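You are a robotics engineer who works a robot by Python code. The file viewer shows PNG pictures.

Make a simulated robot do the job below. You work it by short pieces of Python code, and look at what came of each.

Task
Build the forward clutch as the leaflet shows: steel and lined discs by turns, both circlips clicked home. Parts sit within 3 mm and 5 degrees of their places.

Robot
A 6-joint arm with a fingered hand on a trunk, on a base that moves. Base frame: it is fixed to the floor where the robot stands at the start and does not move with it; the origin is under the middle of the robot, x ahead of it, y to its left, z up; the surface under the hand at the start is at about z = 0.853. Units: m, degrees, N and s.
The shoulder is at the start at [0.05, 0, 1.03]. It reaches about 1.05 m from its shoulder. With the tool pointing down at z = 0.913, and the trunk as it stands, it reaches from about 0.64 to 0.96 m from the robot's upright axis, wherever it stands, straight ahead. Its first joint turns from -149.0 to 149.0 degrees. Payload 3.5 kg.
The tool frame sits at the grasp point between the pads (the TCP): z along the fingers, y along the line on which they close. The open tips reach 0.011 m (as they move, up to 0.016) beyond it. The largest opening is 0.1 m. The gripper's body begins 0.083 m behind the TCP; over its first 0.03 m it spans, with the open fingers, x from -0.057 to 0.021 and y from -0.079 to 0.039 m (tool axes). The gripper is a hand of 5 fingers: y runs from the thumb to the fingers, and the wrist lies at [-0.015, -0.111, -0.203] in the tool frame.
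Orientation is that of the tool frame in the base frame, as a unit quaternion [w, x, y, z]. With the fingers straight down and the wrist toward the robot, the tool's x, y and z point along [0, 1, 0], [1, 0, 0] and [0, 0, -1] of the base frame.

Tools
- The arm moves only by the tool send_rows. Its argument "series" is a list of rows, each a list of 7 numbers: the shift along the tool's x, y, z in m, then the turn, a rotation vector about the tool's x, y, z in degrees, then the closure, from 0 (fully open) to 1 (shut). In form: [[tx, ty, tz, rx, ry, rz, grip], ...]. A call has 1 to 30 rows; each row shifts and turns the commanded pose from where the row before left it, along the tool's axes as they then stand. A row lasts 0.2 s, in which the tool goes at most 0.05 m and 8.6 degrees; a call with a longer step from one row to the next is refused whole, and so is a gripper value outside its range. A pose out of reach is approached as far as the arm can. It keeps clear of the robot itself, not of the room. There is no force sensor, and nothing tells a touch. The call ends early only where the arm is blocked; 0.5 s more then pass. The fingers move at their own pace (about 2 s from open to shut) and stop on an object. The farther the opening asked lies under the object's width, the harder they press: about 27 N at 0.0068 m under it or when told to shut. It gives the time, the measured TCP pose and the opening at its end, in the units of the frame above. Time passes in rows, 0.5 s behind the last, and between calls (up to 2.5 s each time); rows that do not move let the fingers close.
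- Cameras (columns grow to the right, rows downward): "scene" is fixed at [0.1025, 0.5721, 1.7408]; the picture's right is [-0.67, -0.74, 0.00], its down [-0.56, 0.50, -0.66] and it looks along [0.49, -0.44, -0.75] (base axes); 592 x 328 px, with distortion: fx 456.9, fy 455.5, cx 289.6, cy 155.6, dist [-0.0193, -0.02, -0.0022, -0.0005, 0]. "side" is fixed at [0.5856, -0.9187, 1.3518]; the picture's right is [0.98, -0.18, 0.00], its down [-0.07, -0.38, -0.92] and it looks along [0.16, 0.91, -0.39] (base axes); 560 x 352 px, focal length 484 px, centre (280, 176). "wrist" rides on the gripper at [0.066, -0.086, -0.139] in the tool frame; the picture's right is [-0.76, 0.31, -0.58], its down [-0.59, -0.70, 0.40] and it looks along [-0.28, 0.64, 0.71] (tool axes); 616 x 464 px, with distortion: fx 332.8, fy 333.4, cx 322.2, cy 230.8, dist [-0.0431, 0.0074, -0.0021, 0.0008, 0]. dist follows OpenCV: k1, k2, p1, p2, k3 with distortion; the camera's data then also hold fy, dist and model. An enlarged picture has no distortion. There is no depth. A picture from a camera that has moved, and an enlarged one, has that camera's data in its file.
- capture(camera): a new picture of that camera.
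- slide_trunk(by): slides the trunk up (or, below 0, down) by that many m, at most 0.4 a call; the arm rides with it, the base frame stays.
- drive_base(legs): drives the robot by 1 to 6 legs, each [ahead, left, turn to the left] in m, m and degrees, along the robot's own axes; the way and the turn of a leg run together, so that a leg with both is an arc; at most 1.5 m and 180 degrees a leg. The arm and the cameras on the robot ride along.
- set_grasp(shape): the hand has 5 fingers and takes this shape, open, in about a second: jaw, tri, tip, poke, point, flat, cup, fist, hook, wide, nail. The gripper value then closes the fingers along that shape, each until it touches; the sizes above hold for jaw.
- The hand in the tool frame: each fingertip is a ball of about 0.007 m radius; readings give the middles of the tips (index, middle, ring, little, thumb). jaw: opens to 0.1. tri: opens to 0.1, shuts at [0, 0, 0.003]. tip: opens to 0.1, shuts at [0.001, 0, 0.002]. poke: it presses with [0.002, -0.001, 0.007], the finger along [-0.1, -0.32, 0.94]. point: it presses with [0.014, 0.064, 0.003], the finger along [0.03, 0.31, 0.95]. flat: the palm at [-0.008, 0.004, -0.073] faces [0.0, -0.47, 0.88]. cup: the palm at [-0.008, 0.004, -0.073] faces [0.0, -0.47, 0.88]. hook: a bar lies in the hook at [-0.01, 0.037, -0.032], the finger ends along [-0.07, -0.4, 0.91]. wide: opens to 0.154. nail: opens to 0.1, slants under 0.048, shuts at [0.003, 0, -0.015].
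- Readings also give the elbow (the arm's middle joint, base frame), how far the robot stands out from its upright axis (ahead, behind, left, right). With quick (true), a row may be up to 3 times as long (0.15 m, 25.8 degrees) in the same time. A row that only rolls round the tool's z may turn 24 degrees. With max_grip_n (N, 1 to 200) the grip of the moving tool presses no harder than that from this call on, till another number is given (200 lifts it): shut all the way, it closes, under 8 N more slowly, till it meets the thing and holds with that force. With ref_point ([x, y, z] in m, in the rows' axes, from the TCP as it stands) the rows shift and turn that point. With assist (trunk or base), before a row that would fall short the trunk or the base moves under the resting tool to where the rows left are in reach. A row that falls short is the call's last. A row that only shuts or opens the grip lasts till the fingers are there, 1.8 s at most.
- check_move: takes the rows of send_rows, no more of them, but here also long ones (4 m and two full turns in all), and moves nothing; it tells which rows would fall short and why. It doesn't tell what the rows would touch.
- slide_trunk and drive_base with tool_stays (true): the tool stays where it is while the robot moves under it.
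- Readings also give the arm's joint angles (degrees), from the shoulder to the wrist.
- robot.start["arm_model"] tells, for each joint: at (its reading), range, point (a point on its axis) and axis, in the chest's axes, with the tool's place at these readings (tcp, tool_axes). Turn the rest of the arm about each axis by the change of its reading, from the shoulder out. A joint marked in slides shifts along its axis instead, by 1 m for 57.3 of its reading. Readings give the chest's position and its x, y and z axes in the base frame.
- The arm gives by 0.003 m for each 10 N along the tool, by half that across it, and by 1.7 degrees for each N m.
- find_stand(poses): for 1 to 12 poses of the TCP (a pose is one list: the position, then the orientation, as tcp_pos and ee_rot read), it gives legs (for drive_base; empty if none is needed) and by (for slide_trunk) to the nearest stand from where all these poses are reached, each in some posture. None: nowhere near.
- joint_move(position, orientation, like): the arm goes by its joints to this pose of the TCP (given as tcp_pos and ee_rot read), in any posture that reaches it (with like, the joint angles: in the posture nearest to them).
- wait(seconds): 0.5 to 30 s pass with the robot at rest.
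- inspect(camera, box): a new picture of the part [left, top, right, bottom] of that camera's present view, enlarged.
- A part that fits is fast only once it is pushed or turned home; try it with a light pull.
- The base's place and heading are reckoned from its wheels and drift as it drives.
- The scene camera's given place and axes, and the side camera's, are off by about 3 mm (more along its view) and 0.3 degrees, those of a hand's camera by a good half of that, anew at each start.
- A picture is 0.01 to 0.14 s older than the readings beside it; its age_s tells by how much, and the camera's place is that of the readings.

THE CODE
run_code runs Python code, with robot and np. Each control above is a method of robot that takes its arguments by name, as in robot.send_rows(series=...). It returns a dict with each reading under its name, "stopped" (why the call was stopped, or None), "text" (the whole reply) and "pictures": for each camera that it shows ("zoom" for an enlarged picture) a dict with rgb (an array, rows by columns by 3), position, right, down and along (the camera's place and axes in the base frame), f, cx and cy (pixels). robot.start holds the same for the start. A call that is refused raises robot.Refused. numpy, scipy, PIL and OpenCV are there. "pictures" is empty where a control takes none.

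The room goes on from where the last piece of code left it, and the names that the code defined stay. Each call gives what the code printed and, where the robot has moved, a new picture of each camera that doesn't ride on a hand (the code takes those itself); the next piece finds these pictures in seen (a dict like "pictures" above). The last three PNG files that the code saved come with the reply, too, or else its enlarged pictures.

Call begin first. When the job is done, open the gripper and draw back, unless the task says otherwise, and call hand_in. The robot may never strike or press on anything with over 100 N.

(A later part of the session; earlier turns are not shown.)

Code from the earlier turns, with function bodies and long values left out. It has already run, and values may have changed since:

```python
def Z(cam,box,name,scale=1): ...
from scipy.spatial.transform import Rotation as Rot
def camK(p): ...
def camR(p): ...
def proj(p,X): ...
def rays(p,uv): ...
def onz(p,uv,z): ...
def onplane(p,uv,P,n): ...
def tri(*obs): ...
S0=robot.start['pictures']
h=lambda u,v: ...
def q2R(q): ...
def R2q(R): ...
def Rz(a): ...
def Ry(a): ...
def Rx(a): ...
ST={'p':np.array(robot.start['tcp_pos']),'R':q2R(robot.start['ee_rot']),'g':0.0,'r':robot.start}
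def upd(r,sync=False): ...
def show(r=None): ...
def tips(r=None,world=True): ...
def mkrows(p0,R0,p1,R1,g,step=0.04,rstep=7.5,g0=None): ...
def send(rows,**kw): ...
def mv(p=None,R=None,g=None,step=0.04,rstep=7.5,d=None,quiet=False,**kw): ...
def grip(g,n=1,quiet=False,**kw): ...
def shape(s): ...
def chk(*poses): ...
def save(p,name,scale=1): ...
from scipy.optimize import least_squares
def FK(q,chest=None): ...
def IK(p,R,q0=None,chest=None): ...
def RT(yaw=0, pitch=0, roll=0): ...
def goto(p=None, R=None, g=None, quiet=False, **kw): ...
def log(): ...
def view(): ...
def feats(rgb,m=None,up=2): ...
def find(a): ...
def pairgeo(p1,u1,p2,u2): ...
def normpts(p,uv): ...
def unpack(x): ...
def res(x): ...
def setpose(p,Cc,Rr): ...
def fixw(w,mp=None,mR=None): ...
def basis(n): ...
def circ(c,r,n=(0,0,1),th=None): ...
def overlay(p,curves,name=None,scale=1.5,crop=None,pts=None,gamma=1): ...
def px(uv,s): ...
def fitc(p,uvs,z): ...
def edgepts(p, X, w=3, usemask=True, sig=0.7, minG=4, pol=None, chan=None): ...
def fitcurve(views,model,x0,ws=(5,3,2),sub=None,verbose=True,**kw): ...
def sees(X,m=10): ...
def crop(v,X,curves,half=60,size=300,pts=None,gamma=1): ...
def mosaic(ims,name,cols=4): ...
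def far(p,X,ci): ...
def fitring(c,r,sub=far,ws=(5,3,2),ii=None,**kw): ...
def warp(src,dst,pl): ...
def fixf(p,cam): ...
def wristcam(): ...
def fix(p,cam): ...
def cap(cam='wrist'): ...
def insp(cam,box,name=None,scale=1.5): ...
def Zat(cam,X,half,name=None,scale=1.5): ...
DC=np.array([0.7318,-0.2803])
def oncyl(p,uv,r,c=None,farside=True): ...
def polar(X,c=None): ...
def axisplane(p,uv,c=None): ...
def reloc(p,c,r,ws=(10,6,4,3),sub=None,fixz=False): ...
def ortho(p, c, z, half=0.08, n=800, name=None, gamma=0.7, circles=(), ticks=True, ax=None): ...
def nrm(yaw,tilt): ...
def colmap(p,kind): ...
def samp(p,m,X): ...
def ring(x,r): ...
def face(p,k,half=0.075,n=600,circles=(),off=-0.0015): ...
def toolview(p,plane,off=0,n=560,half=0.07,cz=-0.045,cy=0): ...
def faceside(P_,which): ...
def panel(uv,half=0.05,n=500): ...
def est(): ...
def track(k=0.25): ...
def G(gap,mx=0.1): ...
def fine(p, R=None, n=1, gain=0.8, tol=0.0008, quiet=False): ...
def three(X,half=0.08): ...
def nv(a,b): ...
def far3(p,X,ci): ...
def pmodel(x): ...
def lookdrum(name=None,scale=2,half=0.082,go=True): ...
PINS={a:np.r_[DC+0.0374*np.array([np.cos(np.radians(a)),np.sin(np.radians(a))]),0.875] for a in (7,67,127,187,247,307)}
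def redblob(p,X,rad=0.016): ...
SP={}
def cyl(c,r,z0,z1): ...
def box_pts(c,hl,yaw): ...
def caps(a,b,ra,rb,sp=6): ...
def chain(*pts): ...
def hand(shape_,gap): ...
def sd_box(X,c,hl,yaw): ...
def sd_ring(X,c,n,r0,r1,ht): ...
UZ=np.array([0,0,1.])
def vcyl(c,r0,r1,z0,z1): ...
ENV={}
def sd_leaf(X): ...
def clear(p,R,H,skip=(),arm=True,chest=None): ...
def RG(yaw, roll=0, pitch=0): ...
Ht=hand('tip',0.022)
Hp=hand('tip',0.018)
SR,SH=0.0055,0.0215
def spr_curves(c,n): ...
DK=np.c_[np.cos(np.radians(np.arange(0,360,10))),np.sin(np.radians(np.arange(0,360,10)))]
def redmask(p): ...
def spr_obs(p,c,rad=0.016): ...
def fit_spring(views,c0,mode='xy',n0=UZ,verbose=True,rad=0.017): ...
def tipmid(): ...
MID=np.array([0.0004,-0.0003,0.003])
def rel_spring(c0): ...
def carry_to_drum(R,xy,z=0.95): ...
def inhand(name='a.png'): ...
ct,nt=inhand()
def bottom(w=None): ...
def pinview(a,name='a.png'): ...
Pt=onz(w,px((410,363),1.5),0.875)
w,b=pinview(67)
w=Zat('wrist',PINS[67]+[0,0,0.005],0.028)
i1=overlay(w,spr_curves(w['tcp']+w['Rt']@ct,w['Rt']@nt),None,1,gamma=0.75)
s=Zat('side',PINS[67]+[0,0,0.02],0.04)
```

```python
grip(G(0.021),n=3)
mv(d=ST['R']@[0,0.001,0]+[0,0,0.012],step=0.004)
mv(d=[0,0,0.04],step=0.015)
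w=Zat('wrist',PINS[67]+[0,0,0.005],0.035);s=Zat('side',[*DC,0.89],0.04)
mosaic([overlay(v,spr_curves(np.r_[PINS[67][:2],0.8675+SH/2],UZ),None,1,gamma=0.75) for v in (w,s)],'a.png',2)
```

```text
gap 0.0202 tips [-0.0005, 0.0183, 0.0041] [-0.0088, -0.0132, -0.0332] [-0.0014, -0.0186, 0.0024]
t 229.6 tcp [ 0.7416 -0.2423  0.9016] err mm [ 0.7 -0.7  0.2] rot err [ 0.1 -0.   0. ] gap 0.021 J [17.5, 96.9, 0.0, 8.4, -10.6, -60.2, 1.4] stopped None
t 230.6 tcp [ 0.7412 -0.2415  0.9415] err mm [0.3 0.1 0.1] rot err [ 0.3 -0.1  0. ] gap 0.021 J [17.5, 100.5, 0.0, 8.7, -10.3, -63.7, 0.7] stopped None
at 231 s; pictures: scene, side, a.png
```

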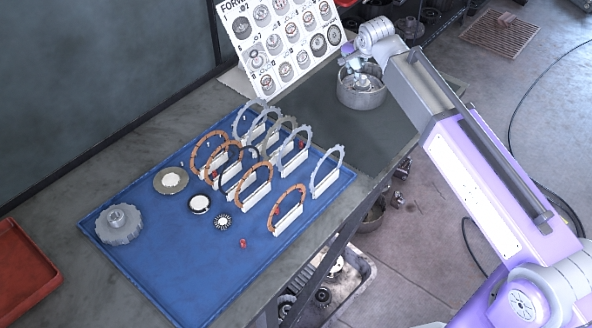

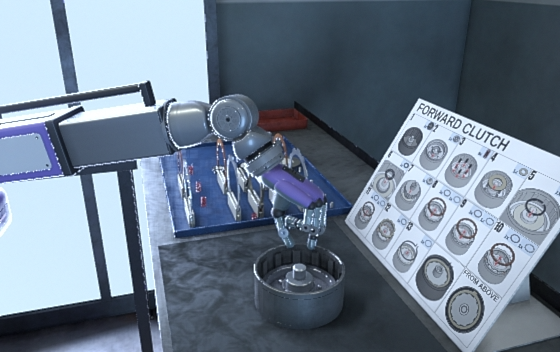

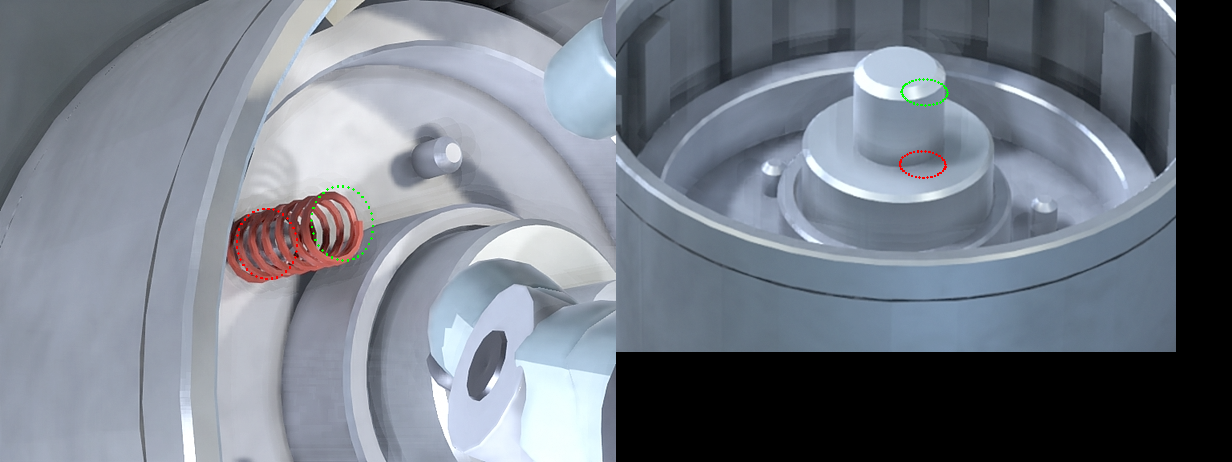

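```python
w_side=w
mv(d=[0,0,0.04],quiet=True)
w=lookdrum()
X,e=tri((w_side,(453,153)),(s,(1043-616,203)));print('pin7',polar(X),e)
c,n=fit_spring([w,w_side],np.r_[PINS[67][:2],0.878],'full');print(polar(c))
ortho(w,DC,X[2],0.05,800,'b.png',circles=(0.0374,),gamma=0.6)
def pick_spring(k,R,via=None,zb=0.8728,hov=0.905,gap=0.024):
    grip(G(gap),n=1,quiet=True)
    mv(np.r_[SP[k][:2],hov],R,step=0.02,quiet=True);track()
    c,m,w=rel_spring(SP[k])
    mv(d=np.r_[(c-m)[:2],0.885-m[2]],step=0.008,quiet=True)
    c,m,w=rel_spring(c)
    mv(d=np.r_[(c-m)[:2]*0.8,zb-m[2]],step=0.004,quiet=True)
    c,m,w=rel_spring(c)
    if np.linalg.norm((c-m)[:2])>0.0012:
        mv(d=np.r_[(c-m)[:2]*0.8,0],quiet=True);c,m,w=rel_spring(c)
    if np.linalg.norm((c-m)[:2])>0.002: print('NOT aligned');return False
    grip(1,n=2,max_grip_n=4)
    mv(d=[0,0,0.02],step=0.006)
    w2=Zat('wrist',ST['mp']-[0,0,0.005],0.03)
    mosaic([w['rgb'],w2['rgb']],'a.png',2);return True
R_=RG(25,-10)
mv([0.68,-0.2,1.07],RT(0,0),quiet=True);mv([0.62,0.15,1.08],RT(20,0),quiet=True)
print(IK(np.r_[SP['b'][:2],0.876],R_),clear(np.r_[SP['b'][:2],0.876],R_,Ht,skip=('spa','spb')))
mv(np.r_[SP['b'][:2],1.06],R_,quiet=True);track()
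pick_spring('b',R_)
```

```text
reloc shift mm [-0.5556 -0.367  -0.1703]
pin7 [0.0372 8.0025 0.8746] [0.0001, 0.0001]
spring [ 0.7457 -0.245   0.8771] axis [-0.0055 -0.0109  0.9999] views 2 mad mm 0.19
[ 0.0379 68.4325  0.8771]
(array([-33.8,  95.7,   0. ,   0.3, -15.2, -60.5,   8.8]), True) (0.0107, 'table', (0, 18, 3))
spring [0.5608 0.297 ] minus pinch mm [-0.  -1.7] pinch z 0.9004
spring [0.5613 0.2967] minus pinch mm [-0.4  0.2] pinch z 0.886
spring [0.5605 0.2964] minus pinch mm [0.2 1.8] pinch z 0.8735
spring [0.5606 0.2963] minus pinch mm [0.4 1.6] pinch z 0.8735
gap 0.0156 tips [0.0023, 0.0118, 0.0034] [-0.0087, -0.0129, -0.036] [0.0014, -0.0083, 0.0019]
t 246.4 tcp [0.5621 0.2953 0.8958] err mm [ 1.4 -2.2 -0.1] rot err [ 0.  -0.1  0.1] gap 0.0113 J [-33.4, 98.1, 0.0, 0.3, -14.6, -62.6, 7.5] stopped None
at 247 s; pictures: scene, side, b.png, a.png
```

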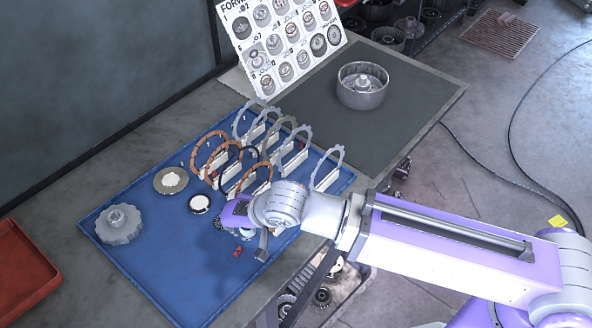

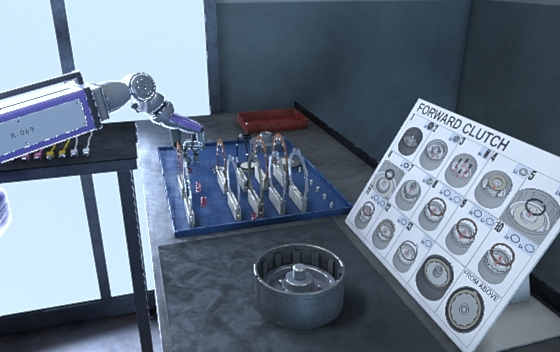

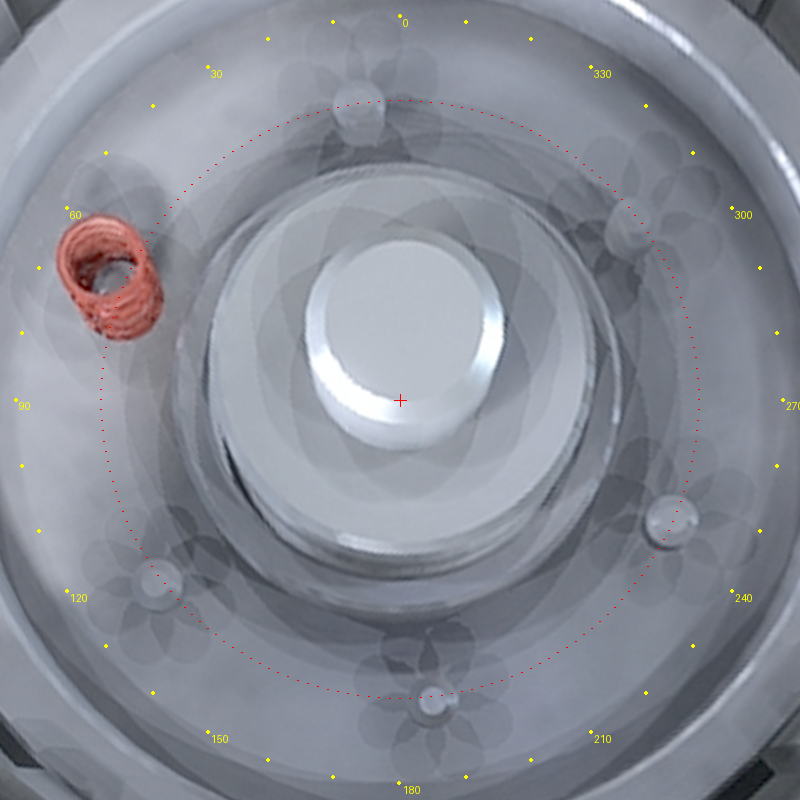

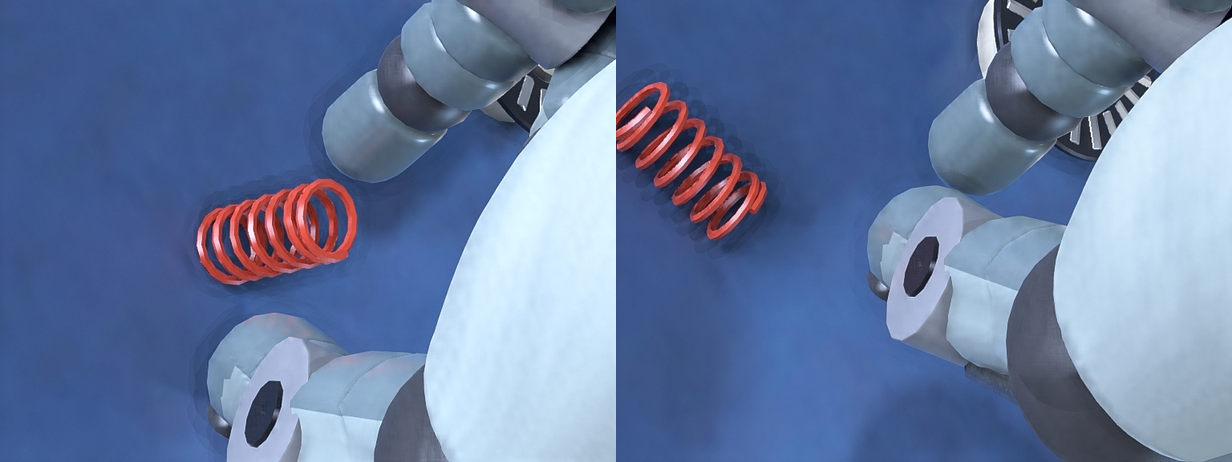

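```python
grip(G(0.024),n=1)
mv(d=[0,0.02,0.02],step=0.01)
upd(robot.wait(seconds=2))
c0=onz(S0['scene'],(236,251),0.8605);print(c0)
V=[Zat('wrist',c0,0.035),Zat('scene',c0,0.03)]
def fit_lying(V,c0,ang):
    best=None
    O=[(p,spr_obs(p,c0,0.022)) for p in V];O=[(p,o) for p,o in O if o is not None]
    def un(x): return np.r_[c0[:2]+x[:2]*1e-3,0.855+SR],np.array([np.cos(x[2]*.1),np.sin(x[2]*.1),0])
    def f(x):
        X=np.vstack(spr_curves(*un(x)));return np.concatenate([((proj(p,X)@DK.T).max(0)-o[0])/o[1]*1000 for p,o in O])
    for a in ang:
        s=least_squares(f,[0,0,np.radians(a)*10],loss='soft_l1',f_scale=0.4)
        if best is None or s.cost<best.cost: best=s
    c,n=un(best.x);print('lying',c,np.degrees(best.x[2]*.1).round(1),np.median(np.abs(best.fun)).round(2));return c,n
cb,nb=fit_lying(V,c0,(0,60,120))
mosaic([overlay(v,spr_curves(cb,nb),None,1) for v in V],'a.png',2)
def relpos():
    w=Zat('wrist',cb,0.035);c,n=fit_lying([w],cb,(np.degrees(np.arctan2(nb[1],nb[0])),));return w['tcp']-c
import io,contextlib
def quiet(f,*a,**k):
    with contextlib.redirect_stdout(io.StringIO()): return f(*a,**k)
r0=quiet(relpos);p0=ST['p'].copy()
for d in [(0,1,0),(0,1,0),(0,1,0),(0,1,0),(0,-1,0),(0,-1,0),(0,-1,0),(0,-1,0),(0,-1,0),(0,-1,0),(1,0,0),(1,0,0),(1,0,0),(-1,0,0),(-1,0,0),(-1,0,0)]:
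    mv(d=np.array(d)*1e-3,quiet=True);a=quiet(relpos);upd(robot.wait(seconds=1));b=quiet(relpos)
    print(np.round((ST['p']-p0)*1000,1)[:2],np.round((a-r0)*1000,1)[:2],np.round((b-r0)*1000,1)[:2],ST['r']['joint angles'])
```

```text
gap 0.0224 tips [0.0002, 0.0175, 0.004] [-0.009, -0.0121, -0.0329] [-0.0001, -0.0198, 0.0034]
t 248.8 tcp [0.5624 0.3161 0.9147] err mm [ 1.7 -1.4 -1.2] rot err [ 0.  -0.1  0.1] gap 0.0228 J [-35.3, 100.1, 0.0, 1.2, -15.5, -65.0, 9.0] stopped None
[0.5591 0.3189 0.8605]
lying [0.5552 0.3162 0.8605] -70.7 0.24
[0. 1.] [1.  0.7] [1.  0.8] [-35.4, 100.1, 0.0, 1.2, -15.6, -65.0, 9.1]
[0. 2.] [0.1 2. ] [0.1 2. ] [-35.5, 100.1, 0.0, 1.3, -15.7, -65.0, 9.3]
[0. 3.] [-0.2  3.6] [-0.2  3.6] [-35.7, 100.1, 0.0, 1.3, -15.8, -65.1, 9.4]
[0. 4.] [0.7 4.3] [0.6 4.3] [-35.8, 100.1, 0.0, 1.3, -15.8, -65.1, 9.5]
[0. 3.] [0.9 3.8] [1.  3.8] [-35.7, 100.1, 0.0, 1.4, -15.8, -65.1, 9.4]
[0. 2.] [0.2 2.2] [0.2 2.2] [-35.6, 100.2, 0.0, 1.3, -15.7, -65.1, 9.3]
[0. 1.] [0.2 1. ] [0.2 0.9] [-35.4, 100.3, 0.0, 1.2, -15.6, -65.2, 9.1]
[0. 0.] [0.6 0.4] [0.7 0.4] [-35.4, 100.3, 0.0, 1.2, -15.5, -65.2, 9.0]
[ 0. -1.] [ 0.3 -0.7] [ 0.3 -0.7] [-35.3, 100.3, 0.0, 1.2, -15.5, -65.2, 8.9]
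[ 0. -2.] [ 0.3 -2. ] [ 0.4 -2. ] [-35.2, 100.4, 0.0, 1.2, -15.4, -65.2, 8.8]
[ 1. -2.] [ 1.7 -1.9] [ 2.2 -2.2] [-35.0, 100.3, 0.0, 1.2, -15.3, -65.0, 8.7]
[ 2. -2.] [ 2.9 -1.8] [ 2.7 -1.6] [-35.0, 100.3, 0.0, 1.3, -15.3, -65.0, 8.7]
[ 3. -2.] [ 4.3 -1.7] [ 4.4 -1.7] [-34.9, 100.3, 0.0, 1.4, -15.3, -65.0, 8.6]
[ 2. -2.] [ 2.5 -1.5] [ 2.5 -1.5] [-35.0, 100.3, 0.0, 1.3, -15.3, -65.1, 8.7]
[ 1. -2.] [ 2.5 -1.5] [ 2.9 -1.6] [-35.1, 100.2, 0.0, 1.3, -15.4, -65.0, 8.7]
[ 0. -2.] [ 0.8 -1.3] [ 0.8 -1.3] [-35.2, 100.3, 0.0, 1.2, -15.4, -65.1, 8.9]
at 275 s; pictures: scene, side, a.png
```

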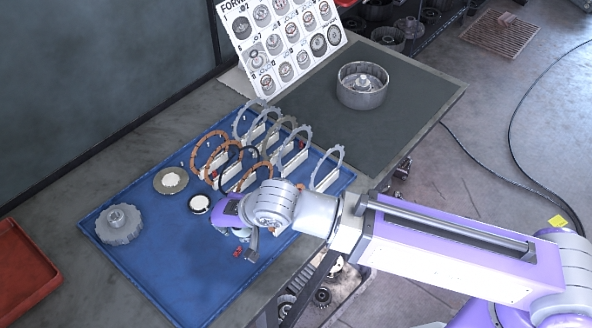

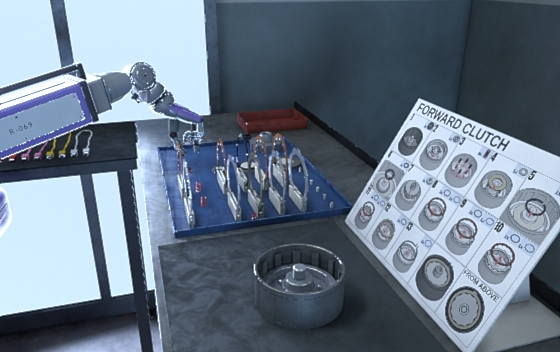

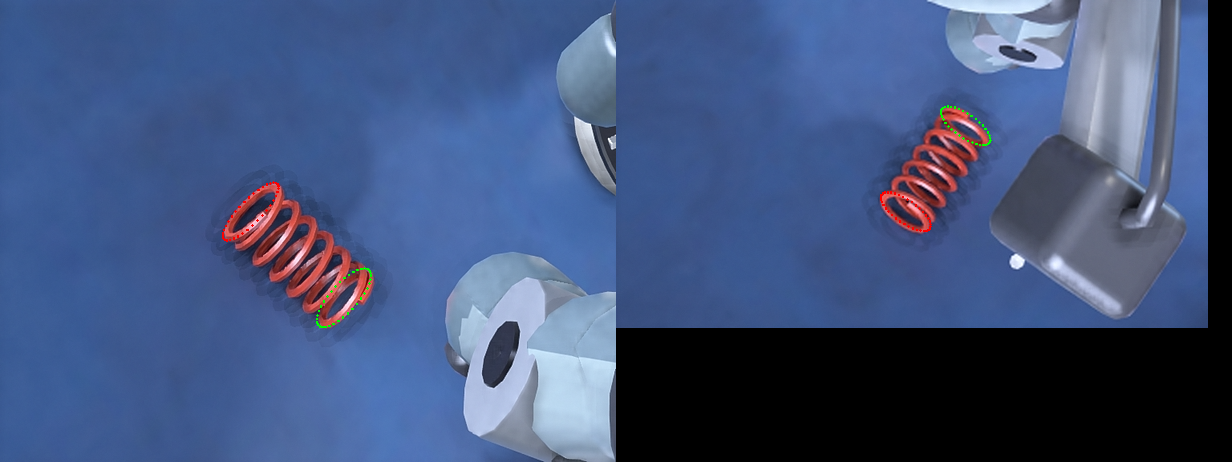

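```python
for k in ('spa','spb'): ENV.pop(k,None)
cb,nb=fit_lying([Zat('wrist',cb,0.035),Zat('scene',cb,0.03)],cb,(-70,))
azb=np.degrees(np.arctan2(nb[1],nb[0]));yawb=azb+90
gp=cb-nb*0.005;gp[2]=0.8628
for roll in (-55,-50,-45):
    R=RG(yawb,roll);p=gp-R@MID;print(roll,IK(p,R),clear(p,R,Ht,skip=('table',)),clear(p,R,Ht[Ht[:,2]<-0.012]))
    R=RG(35,roll+90)
    for xy in ((0.60,0.44),(0.62,0.47)):
        p=np.r_[xy,0.871]-R@MID;print('   ',IK(p,R),clear(p,R,Ht))
```

```text
lying [0.5549 0.3159 0.8605] -71.0 0.32
-55 (array([-51.5,  86.3,   0. ,   4.4, -62.9, -79.3,  21.6]), True) (0.0193, 'rimF', (0, -37, -42)) (0.0093, 'table', (3, 20, -17))
    (array([-26.7,  90.1,   0. ,   6.8,  39.6, -58.1,  -7.9]), True) (0.0085, 'table', (0, -18, 3))
    (array([-28.4,  90.1,   0. ,   8.6,  38.8, -57.1,  -6.4]), True) (0.0068, 'L1', (-2, -220, -193))
-50 (array([-50.5,  87.6,   0. ,   4. , -58.8, -77.6,  22.1]), True) (0.0218, 'rimF', (0, -35, -36)) (0.0108, 'table', (3, 20, -17))
    (array([-25.5,  88.9,   0. ,   6.9,  45.2, -58.7,  -9.4]), True) (-0.0037, 'L1', (3, -219, -190))
    (array([-27.1,  89. ,   0. ,   8.7,  44.5, -57.5,  -7.9]), True) (-0.0078, 'L1', (1, -219, -192))
-45 (array([-49.3,  88.9,   0. ,   3.6, -54.6, -75.8,  22.5]), True) (0.0239, 'rimF', (0, -35, -36)) (0.0123, 'table', (4, 20, -17))
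    (array([-24.3,  87.7,   0. ,   7. ,  50.8, -59.4, -10.7]), True) (-0.0164, 'L1', (5, -218, -189))
    (array([-26. ,  87.8,   0. ,   8.8,  50.2, -58.2,  -9.3]), True) (-0.0226, 'L1', (3, -219, -191))
at 275 s; pictures: 413_zoom.png, 414_zoom.png
```

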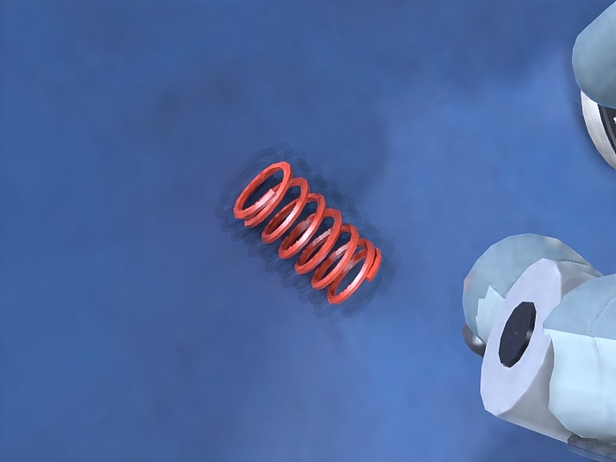

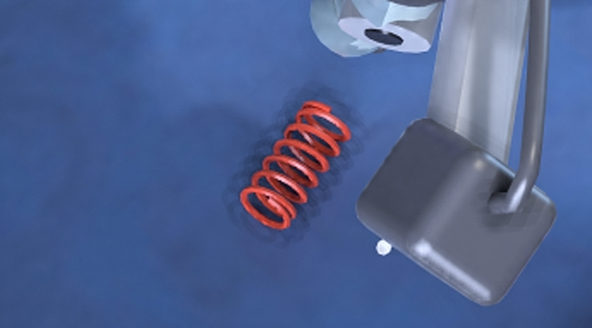

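```python
def pathchk(poses,H,skip=(),start=None,n=12,verbose=True):
    p0,R0=start or (ST['p'],ST['R']);q=ST['r']['joint angles'];worst=(9,);bad=[]
    for p1,R1 in poses:
        p1=np.array(p1,float);rv=Rot.from_matrix(R0.T@R1).as_rotvec()
        for t in np.linspace(0,1,n+1)[1:]:
            p=p0+(p1-p0)*t;R=R0@Rot.from_rotvec(rv*t).as_matrix();q,ok=IK(p,R,q)
            if not ok: bad.append((p.round(3),q))
            c=clear(p,R,H,skip)
            if c[0]<worst[0]: worst=c+(p.round(3),)
        p0,R0=p1,R1
    if verbose: print('path clearance',worst,'IK bad',bad[:1],len(bad),'end q',q)
    return worst[0],len(bad)==0
for xy in ((0.66,-0.13),(0.64,-0.15),(0.68,-0.42)):
    for yaw in (0,-20,-40):
        R=RG(yaw,35);p=np.r_[xy,0.871]-R@MID;print(xy,yaw,IK(p,R),clear(p,R,Ht,skip=('table',)))
R_=RG(yawb,-55);pg=gp-R_@MID
pathchk([([0.57,0.34,0.95],ST['R']),(pg+[0,0,0.07],R_),(pg+[0,0,0.02],R_)],Ht)
mv([0.57,0.34,0.95],quiet=True);mv(pg+[0,0,0.07],R_,quiet=True);track();mv(pg+[0,0,0.018],R_,step=0.015);track()
V=[Zat('wrist',cb,0.03),Zat('scene',cb,0.03)];w=V[0]
c,n=fit_lying(V[1:],cb,(-70,))
print('pinch',w['tcp']+w['Rt']@MID,'cam',w['position'])
mosaic([overlay(v,spr_curves(c,n),None,1,pts=tips(world=False)[[0,4]]@w['Rt'].T+w['tcp']) for v in V],'a.png',2)
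```

```text
(0.66, -0.13) 0 (array([ 27.6,  90. ,   0. ,   4.8,  46.3, -71.3, -23.6]), True) (-0.0029, 'wall', (-49, 18, -84))
(0.66, -0.13) -20 (array([ 25. ,  90.1,   0. ,   1.7,  37.9, -56.1,  -4.9]), True) (0.019, 'wall', (-32, 25, -84))
(0.66, -0.13) -40 (array([ 19.8,  90.1,   0. ,  -0.6,  18.8, -43.8,  24.2]), False) (0.0409, 'wall', (-11, 30, -68))
(0.64, -0.15) 0 (array([ 30.4,  90. ,   0. ,   4.3,  46.9, -73.4, -25.6]), True) (0.0004, 'wall', (-49, 18, -84))
(0.64, -0.15) -20 (array([ 28.1,  90. ,   0. ,   1.1,  39.4, -58. ,  -7.7]), True) (0.0236, 'wall', (-32, 25, -84))
(0.64, -0.15) -40 (array([ 23. ,  90.1,   0. ,  -1.3,  21.9, -44.9,  19.9]), False) (0.0414, 'wall', (-11, 31, -43))
(0.68, -0.42) 0 (array([ 46.7,  90. ,   0. ,  15.9,  49. , -85.5, -36.7]), True) (0.0636, 'wall', (0, 18, 3))
(0.68, -0.42) -20 (array([ 46.4,  90. ,   0. ,  12.5,  46. , -70.5, -22.7]), True) (0.0699, 'wall', (0, 18, 3))
(0.68, -0.42) -40 (array([ 44.3,  90. ,   0. ,   9.4,  37.5, -55.6,  -4.2]), True) (0.0643, 'wall', (0, -18, 3))
path clearance (0.0204, 'table', (1, 18, 3), array([0.553, 0.323, 0.885])) IK bad [] 0 end q [-51.5  88.3   0.    4.4 -62.6 -80.3  19.7]
t 279.2 tcp [0.5532 0.321  0.8839] err mm [ 0.4 -1.9  1.1] rot err [-0.3 -0.  -0.1] gap 0.0228 J [-51.2, 88.3, 0.0, 4.2, -62.6, -80.0, 19.7] stopped None
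lying [0.5543 0.316  0.8605] -56.0 0.71
pinch [0.5534 0.3181 0.8818] cam [0.4201 0.4357 0.9112]
at 279 s; pictures: scene, side, a.png
```

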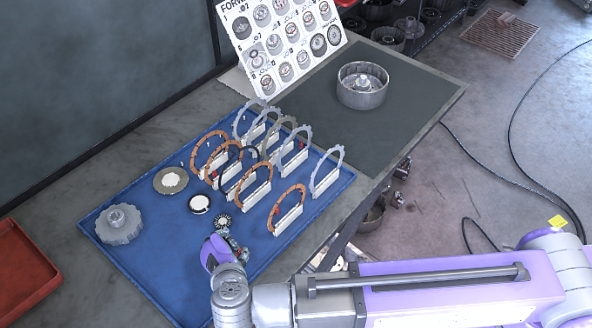

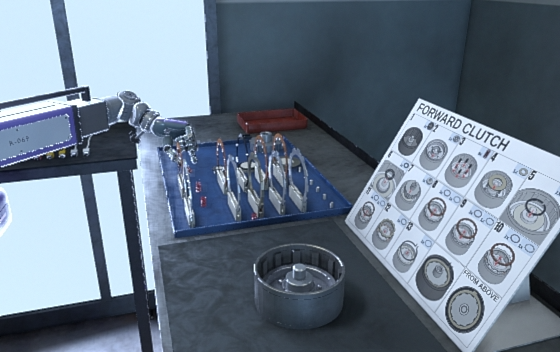

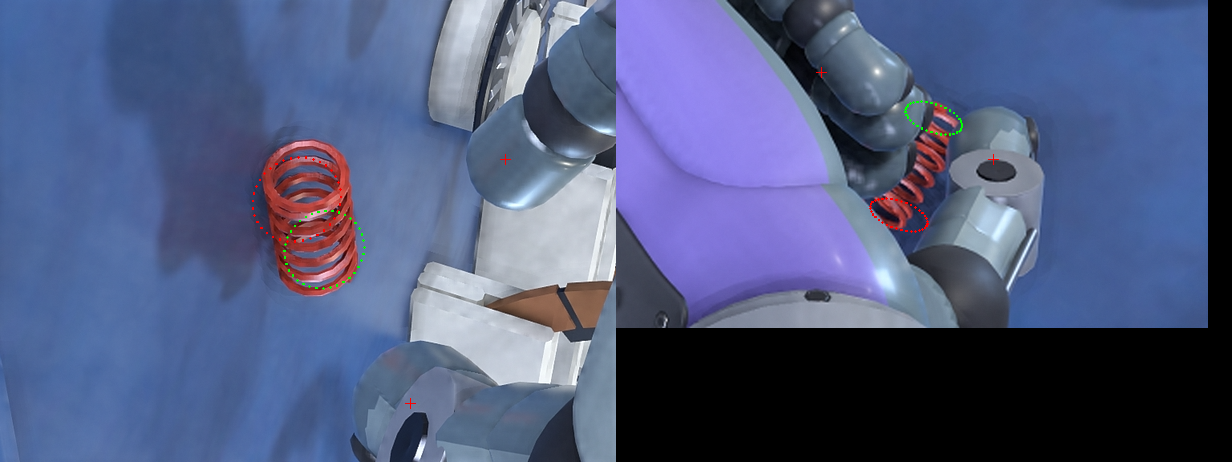

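```python
def rel_lying():
    w=Zat('wrist',cb,0.03);o=spr_obs(w,cb,0.022)
    def f(x):
        X=np.vstack(spr_curves(cb+x*1e-3,nb));return np.r_[((proj(w,X)@DK.T).max(0)-o[0])/o[1]*1000,x*0.6]
    x=least_squares(f,np.zeros(3),loss='soft_l1',f_scale=0.4).x*1e-3
    m=w['tcp']+w['Rt']@MID-x;print('shift',x*1000,'pinch-goal mm',np.round((m-gp)*1000,1));return m,w,x
m,w,x=rel_lying()
mv(d=gp+[0,0,0.006]-m,step=0.005);m,w,x=rel_lying()
mv(d=(gp-m)*[0.7,0.7,1],step=0.003);m,w,x=rel_lying()
overlay(w,spr_curves(cb+x,nb),'a.png',1,pts=tips(world=False)[[0,4]]@w['Rt'].T+w['tcp']);
```

```text
shift [ 0.2906  0.1893 -0.2425] pinch-goal mm [-0.1 -2.8 19.2]
t 280.0 tcp [0.5538 0.3242 0.8707] err mm [ 0.8 -1.   0.8] rot err [-0.2 -0.  -0.1] gap 0.0228 J [-51.5, 86.9, 0.0, 4.5, -62.9, -79.6, 21.0] stopped None
shift [ 0.9931 -0.0899  0.2843] pinch-goal mm [-0.1  1.4  5. ]
t 280.8 tcp [0.5539 0.3249 0.8648] err mm [ 0.8  0.7 -0.1] rot err [ 0.1 -0.  -0. ] gap 0.0228 J [-51.4, 86.3, 0.0, 4.5, -62.9, -79.3, 21.6] stopped None
shift [ 2.1175 -0.5742  0.2442] pinch-goal mm [-0.5  2.3 -0.3]
at 281 s; pictures: scene, side, a.png
```

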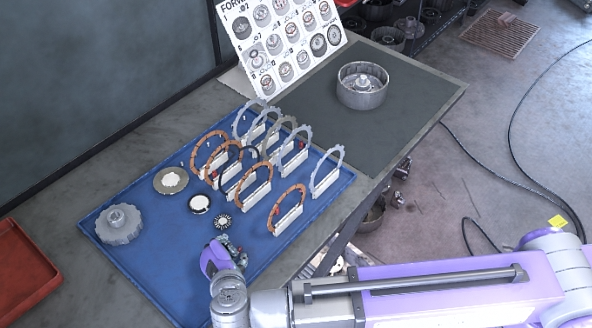

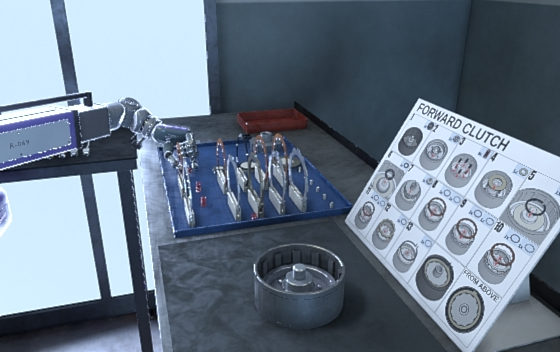

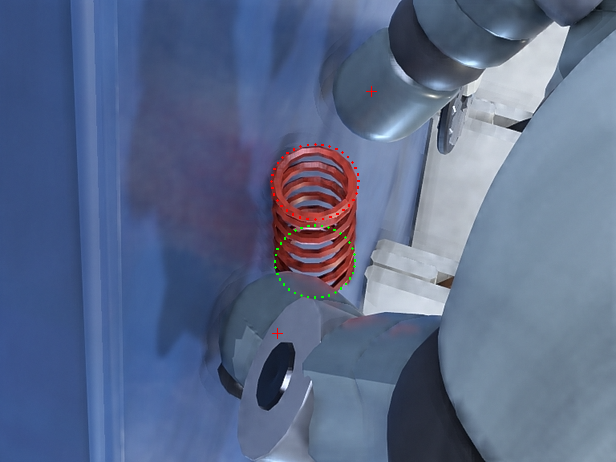

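```python
mv(d=[0.0008,-0.0025,-0.0007]);m,w,x=rel_lying()
grip(1,n=2,max_grip_n=4)
w1=Zat('wrist',cb,0.03)
mv(d=[0,0,0.02],step=0.005)
w2=Zat('wrist',ST['mp'],0.03)
mosaic([w1['rgb'],w2['rgb']],'a.png',2)
```

```text
t 281.4 tcp [0.5542 0.322  0.862 ] err mm [ 0.3  0.3 -2.2] rot err [ 0.1 -0.  -0. ] gap 0.0229 J [-51.3, 86.2, 0.0, 4.4, -62.9, -79.1, 21.5] stopped None
shift [ 0.7126  0.0357 -0.6573] pinch-goal mm [ 0.7 -0.7 -1.7]
gap 0.0157 tips [0.0014, 0.0133, 0.0035] [-0.0084, -0.0115, -0.0319] [-0.001, -0.011, 0.0032]
t 283.9 tcp [0.5548 0.3225 0.884 ] err mm [ 0.9  0.8 -0.2] rot err [ 0.1 -0.  -0. ] gap 0.008 J [-51.2, 88.3, 0.0, 4.3, -62.6, -80.0, 19.7] stopped None
at 284 s; pictures: scene, side, a.png
```

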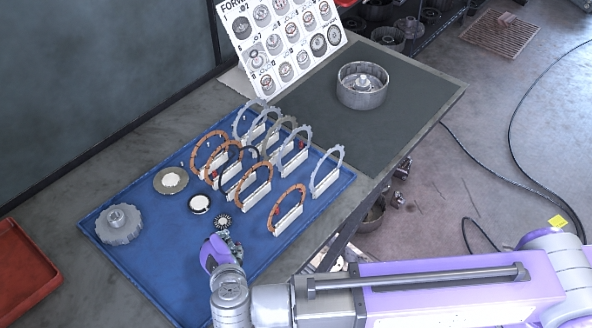

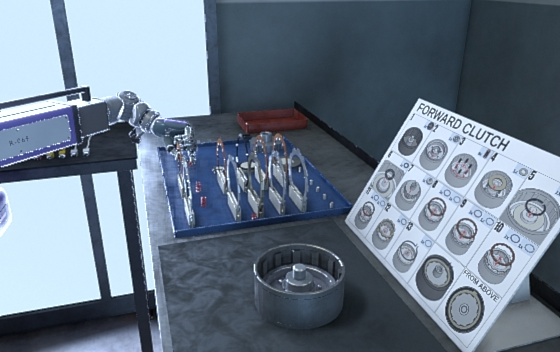

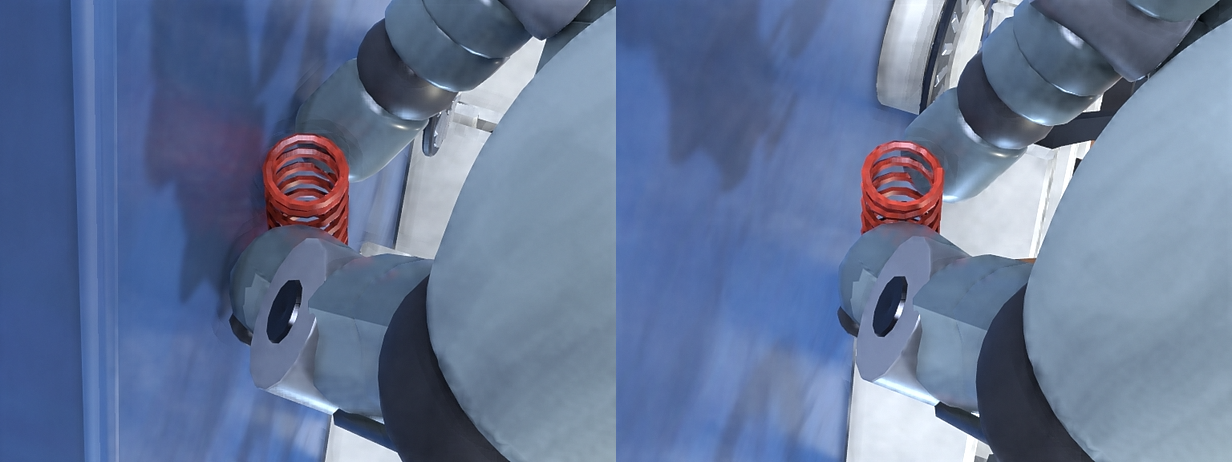

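```python
def close(F,until,maxn=6):
    for i in range(maxn):
        grip(1,n=2,quiet=True,max_grip_n=F)
        if ST['r']['finger_gap']<until: break
    grip(1,n=4,max_grip_n=F)
STG=np.array([0.675,-0.135])
R_=RG(-25,35)
way=[(np.r_[ST['p'][:2],1.06],ST['R']),([0.66,0.2,1.08],RG(10,-10)),([0.68,-0.1,1.07],RG(-15,10)),(np.r_[STG,1.0],R_),(np.r_[STG,0.895],R_)]
pathchk(way,Hp)
for p,R in way: mv(p,R,quiet=True,step=0.035)
track();show()
def inhand(name='a.png',dz=0.006):
    c0=ST['mp']+ST['mR']@[0,0.002,0.003]-[0,0,dz]
    V=[Zat('wrist',c0,0.03),Zat('side',c0,0.025),Zat('scene',c0,0.025)]
    c,n=fit_spring(V,c0,'full');w=V[0]
    cw,_=fit_spring([w],c,'xy',n,verbose=False)
    ct=w['Rt'].T@(cw-w['tcp']);nt=w['Rt'].T@n;print('in tool',ct,nt,'gap',ST['r']['finger_gap'])
    if name: mosaic([overlay(v,spr_curves(c,n),None,0.8) for v in V],name,3)
    return ct,nt
ct,nt=inhand(dz=0.004)
```

```text
path clearance (0.0186, 'wall', (-49, 18, -84), array([ 0.675, -0.135,  0.895])) IK bad [] 0 end q [ 23.7  92.5   0.    2.   33.2 -54.4   3.2]
t 293.1 tcp [ 0.6718 -0.1342  0.8941] err mm [-2.4  0.6 -0.7] rot err [ 0.   0.  -0.1] gap 0.0001 J [23.6, 92.4, 0.0, 1.8, 33.1, -54.3, 3.2] stopped None
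no spring seen
no spring seen
Traceback (most recent call last):
  File "code58", line 21, in <module>
    ct,nt=inhand(dz=0.004)
          ~~~~~~^^^^^^^^^^
  File "code58", line 18, in inhand
    ct=w['Rt'].T@(cw-w['tcp']);nt=w['Rt'].T@n;print('in tool',ct,nt,'gap',ST['r']['finger_gap'])
                  ~~^~~~~~~~~
TypeError: unsupported operand type(s) for -: 'NoneType' and 'float'
at 293 s; pictures: scene, side, 439_zoom.png, 440_zoom.png, 441_zoom.png
```

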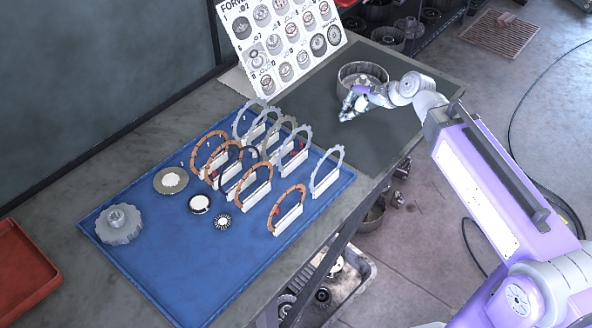

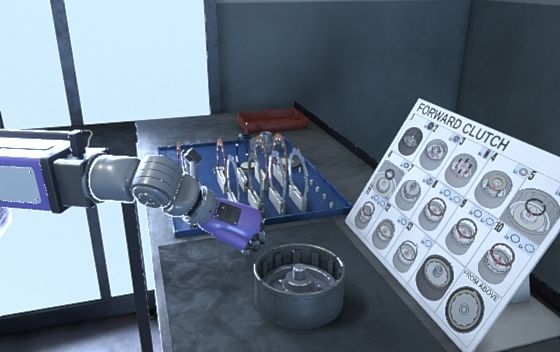

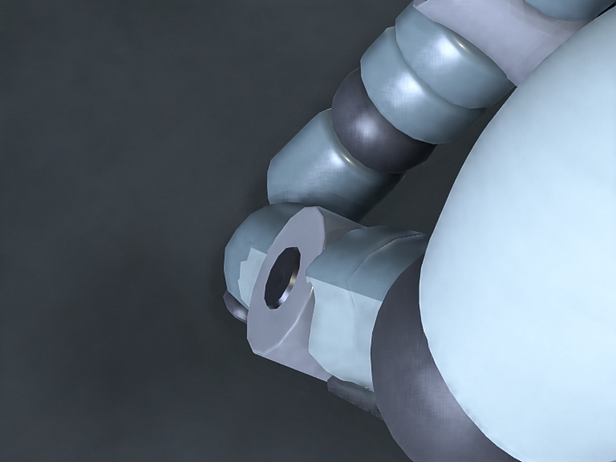

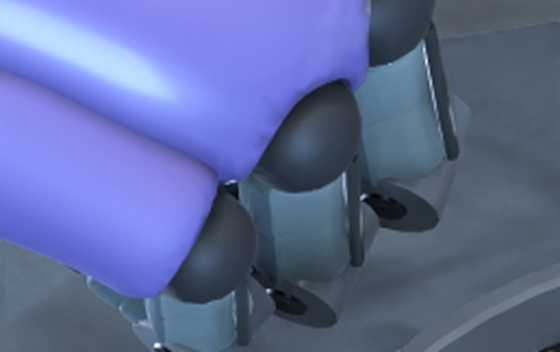

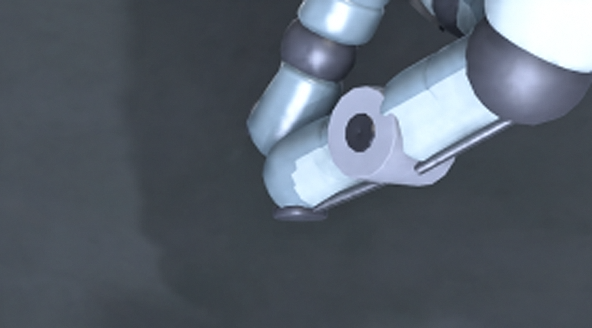

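```python
mv(np.r_[STG,1.0],quiet=True);mv([0.68,-0.12,1.07],RG(-5,0),quiet=True)
q=insp('scene',[190,90,370,240],'a.png',2)
mv([0.66,0.0,1.08],RT(0,-22),quiet=True);track()
w=insp('wrist',[0,100,330,440],'b.png',2)
```

```text
at 297 s; pictures: scene, side, a.png, b.png
```

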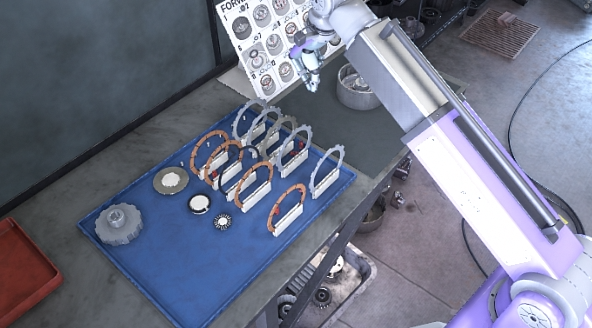

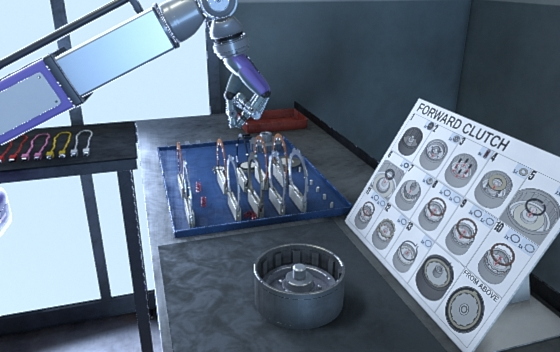

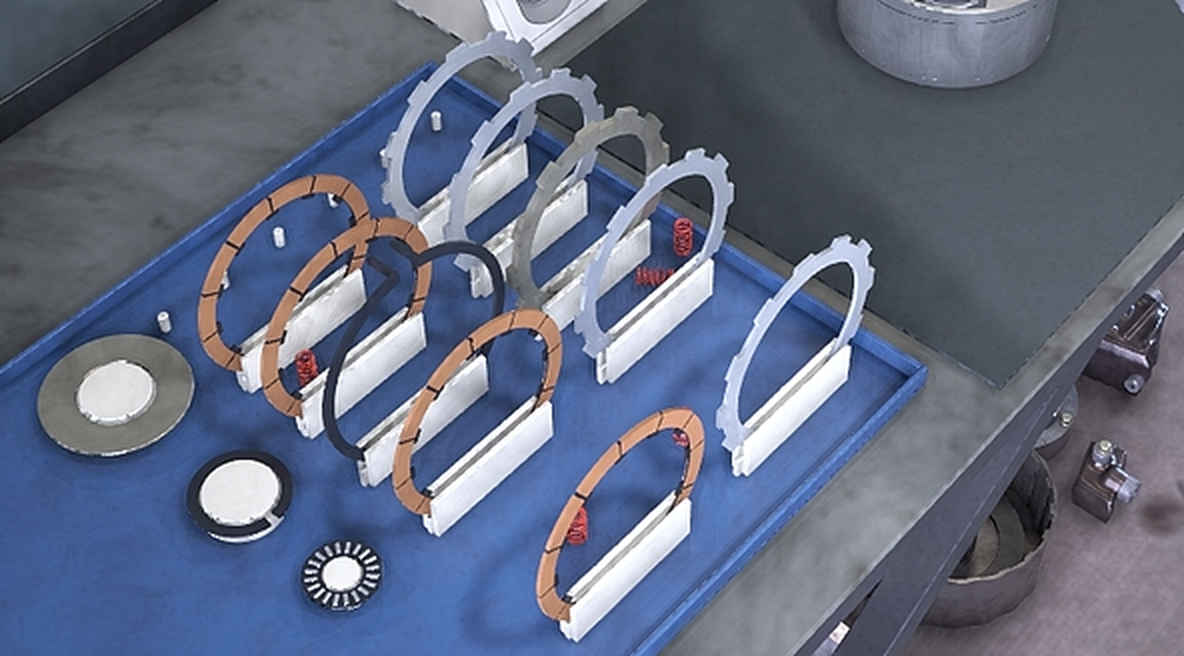

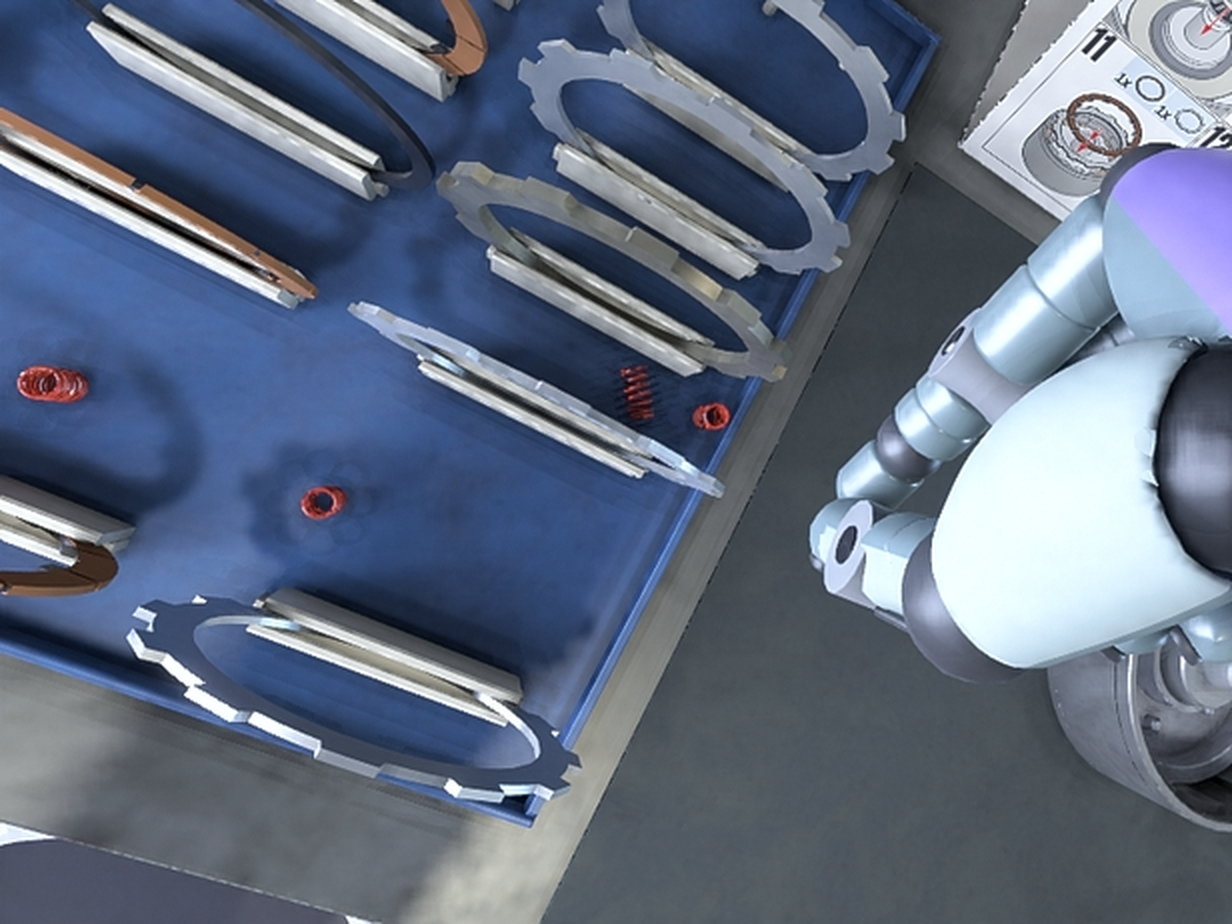

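```python
c0=onz(w,px((637,393),2),0.8605);cb,nb=fit_lying([w],c0,(0,45,90,135))
def search(k,skip,rolls=(-10,-15,-20),chests=(0.9,1.03,1.2),yaws=range(-120,121,10),pitches=(0,),top=6,H=None,z=0.8725,appr=(0,0.02,0.04,0.07,0.1)):
    H=hand('tip',0.021) if H is None else H;out=[]
    for ch in chests:
        for yaw in yaws:
            for roll in rolls:
              for pit in pitches:
                R=RG(yaw,roll,pit);p=np.r_[SP[k][:2],z]-R@MID
                c=min(clear(p+[0,0,dz],R,H,skip=skip+('table','sp'+k),chest=[0,0,ch]) for dz in appr)
                out.append((c[0],ch,yaw,roll,pit,c[1:],p,R))
    out.sort(key=lambda o:-o[0]);n=0
    for o in out:
        q,ok=IK(o[6],o[7],chest=[0,0,o[1]])
        if ok: print(k,o[:6],q);n+=1
        if n>=top: break
search('c',());search('d',('C','ears'));search('f',('L4','ears'),pitches=(-10,0,10),chests=(1.2,))
```

```text
lying [0.6852 0.0283 0.8605] 45.1 1.15
c (0.0057, 0.9, -50, -15, 0, ('L1', (-37, -22, -106))) [ -31.1  107.1    0.     6.6  -41.6 -109.5   62.5]
c (0.0057, 1.03, -50, -15, 0, ('L1', (-37, -22, -106))) [-31.1  94.5   0.    5.2 -39.5 -99.9  70.9]
c (0.0057, 1.2, -50, -15, 0, ('L1', (-37, -22, -106))) [-31.2  77.6   0.    5.9 -38.9 -86.8  81.6]
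c (0.0039, 1.03, -70, -20, 0, ('L1', (-48, 14, -47))) [ -29.5   93.8    0.     8.4  -37.1 -114.7   83.2]
c (0.0039, 1.2, -70, -20, 0, ('L1', (-48, 14, -47))) [ -29.5   78.3    0.     9.1  -34.1 -102.1   92.6]
c (0.0028, 1.03, -60, -15, 0, ('L1', (-48, 14, -47))) [ -30.6   94.4    0.     6.3  -38.5 -105.7   78.6]
d (0.0065, 0.9, -50, -15, 0, ('S1', (-33, -16, -50))) [ -22.6  108.     0.     4.9  -41.1 -104.8   55.5]
d (0.0065, 1.03, -50, -15, 0, ('S1', (-33, -16, -50))) [-22.6  94.8   0.    3.5 -39.6 -94.7  64.2]
d (0.0065, 1.2, -50, -15, 0, ('S1', (-33, -16, -50))) [-22.6  76.9   0.    4.2 -40.1 -80.9  75.6]
d (0.0047, 0.9, -40, -15, 0, ('L1', (-15, -64, -142))) [-22.5 108.7   0.    3.8 -39.6 -99.   47.6]
d (0.0047, 1.03, -40, -15, 0, ('L1', (-15, -64, -142))) [-22.5  95.    0.    2.3 -39.  -88.4  56.2]
d (0.0047, 1.2, -40, -15, 0, ('L1', (-15, -64, -142))) [-22.5  76.4   0.    3.  -40.8 -74.2  68.2]
f (-0.0043, 1.2, -60, -20, 0, ('L3', (-48, 14, -47))) [-26.4  80.7   0.   18.3 -38.4 -96.4  80.7]
f (-0.005, 1.2, -60, -20, -10, ('rackL4', (4, 20, -17))) [-23.8  81.9   0.   18.3 -29.4 -95.8  76.2]
f (-0.0052, 1.2, -60, -15, -10, ('L3', (-48, 14, -47))) [-23.6  82.    0.   17.3 -28.6 -91.9  79. ]
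f (-0.0054, 1.2, -50, -10, -10, ('rackL4', (3, 19, -11))) [-23.5  81.9   0.   15.5 -28.7 -83.   73.2]
f (-0.0059, 1.2, -50, -20, 0, ('rackL4', (3, 19, -11))) [-26.9  80.5   0.   17.1 -40.4 -90.2  73.6]
f (-0.0061, 1.2, -50, -15, 0, ('L3', (-33, -16, -50))) [-26.6  80.6   0.   16.1 -39.4 -86.2  76.3]
at 297 s; pictures: none, as the robot has not moved
```

```python
search('c',(),rolls=(-12,-15,-18),chests=(1.03,),yaws=range(-56,-35,3),top=3)
ENV['spb']=lambda X:np.linalg.norm(X-cb,axis=1)-0.012
R_=RG(-47,-16);grip(G(0.021),n=2)
pc=np.r_[SP['c'][:2],0.8725]-R_@MID
way=[([0.62,0.15,1.08],RG(-20,-10)),(pc+[0,0,0.16],R_),(pc+[0,0,0.08],R_)]
pathchk(way+[(pc+[0,0,0.02],R_)],Ht,skip=('spc',))
for p,R in way[:2]: mv(p,R,quiet=True)
track();fine(pc+[0,0,0.16],R_)
mv(pc+[0,0,0.08],step=0.015);mv(pc+[0,0,0.03],step=0.01)
c,m,w=rel_spring(SP['c'])
s=Zat('side',pc+[0,0,0.08],0.09);q=Zat('scene',pc+[0,0,0.06],0.09)
mosaic([overlay(w,spr_curves(c,UZ),None,1),s['rgb'],q['rgb']],'a.png',2)
```

```text
c (0.0062, 1.03, -53, -15, 0, ('L1', (-33, -16, -50))) [ -31.    94.5    0.     5.6  -39.3 -101.7   73.2]
c (0.0057, 1.03, -50, -15, 0, ('L1', (-37, -22, -106))) [-31.1  94.5   0.    5.2 -39.5 -99.9  70.9]
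c (0.0048, 1.03, -56, -15, 0, ('L1', (-48, 14, -47))) [ -30.9   94.4    0.     5.9  -39.  -103.4   75.5]
gap 0.0194 tips [-0.0002, 0.0181, 0.0044] [-0.0093, -0.0127, -0.0328] [-0.0001, -0.0183, 0.003]
path clearance (0.0049, 'L2', (10, 28, -84), array([0.579, 0.184, 0.9  ])) IK bad [] 0 end q [ -31.4   96.5    0.     5.1  -40.1 -100.4   66.9]
fine err mm [-0.3 -0.3 -0.2] rot [0.22 0.21 0.43]
t 304.0 tcp [0.5804 0.1836 0.9548] err mm [ 1.6 -0.8 -0.7] rot err [0.2 0.3 0.3] gap 0.0194 J [-31.0, 102.5, 0.0, 5.6, -40.7, -104.6, 62.3] stopped None
t 305.5 tcp [0.5786 0.1825 0.9044] err mm [-0.2 -1.9 -1.1] rot err [0.2 0.3 0.3] gap 0.0194 J [-31.1, 97.6, 0.0, 5.0, -40.0, -100.9, 65.6] stopped None
spring [0.5782 0.1853] minus pinch mm [0.3 2.3] pinch z 0.9011
at 306 s; pictures: scene, side, a.png
```

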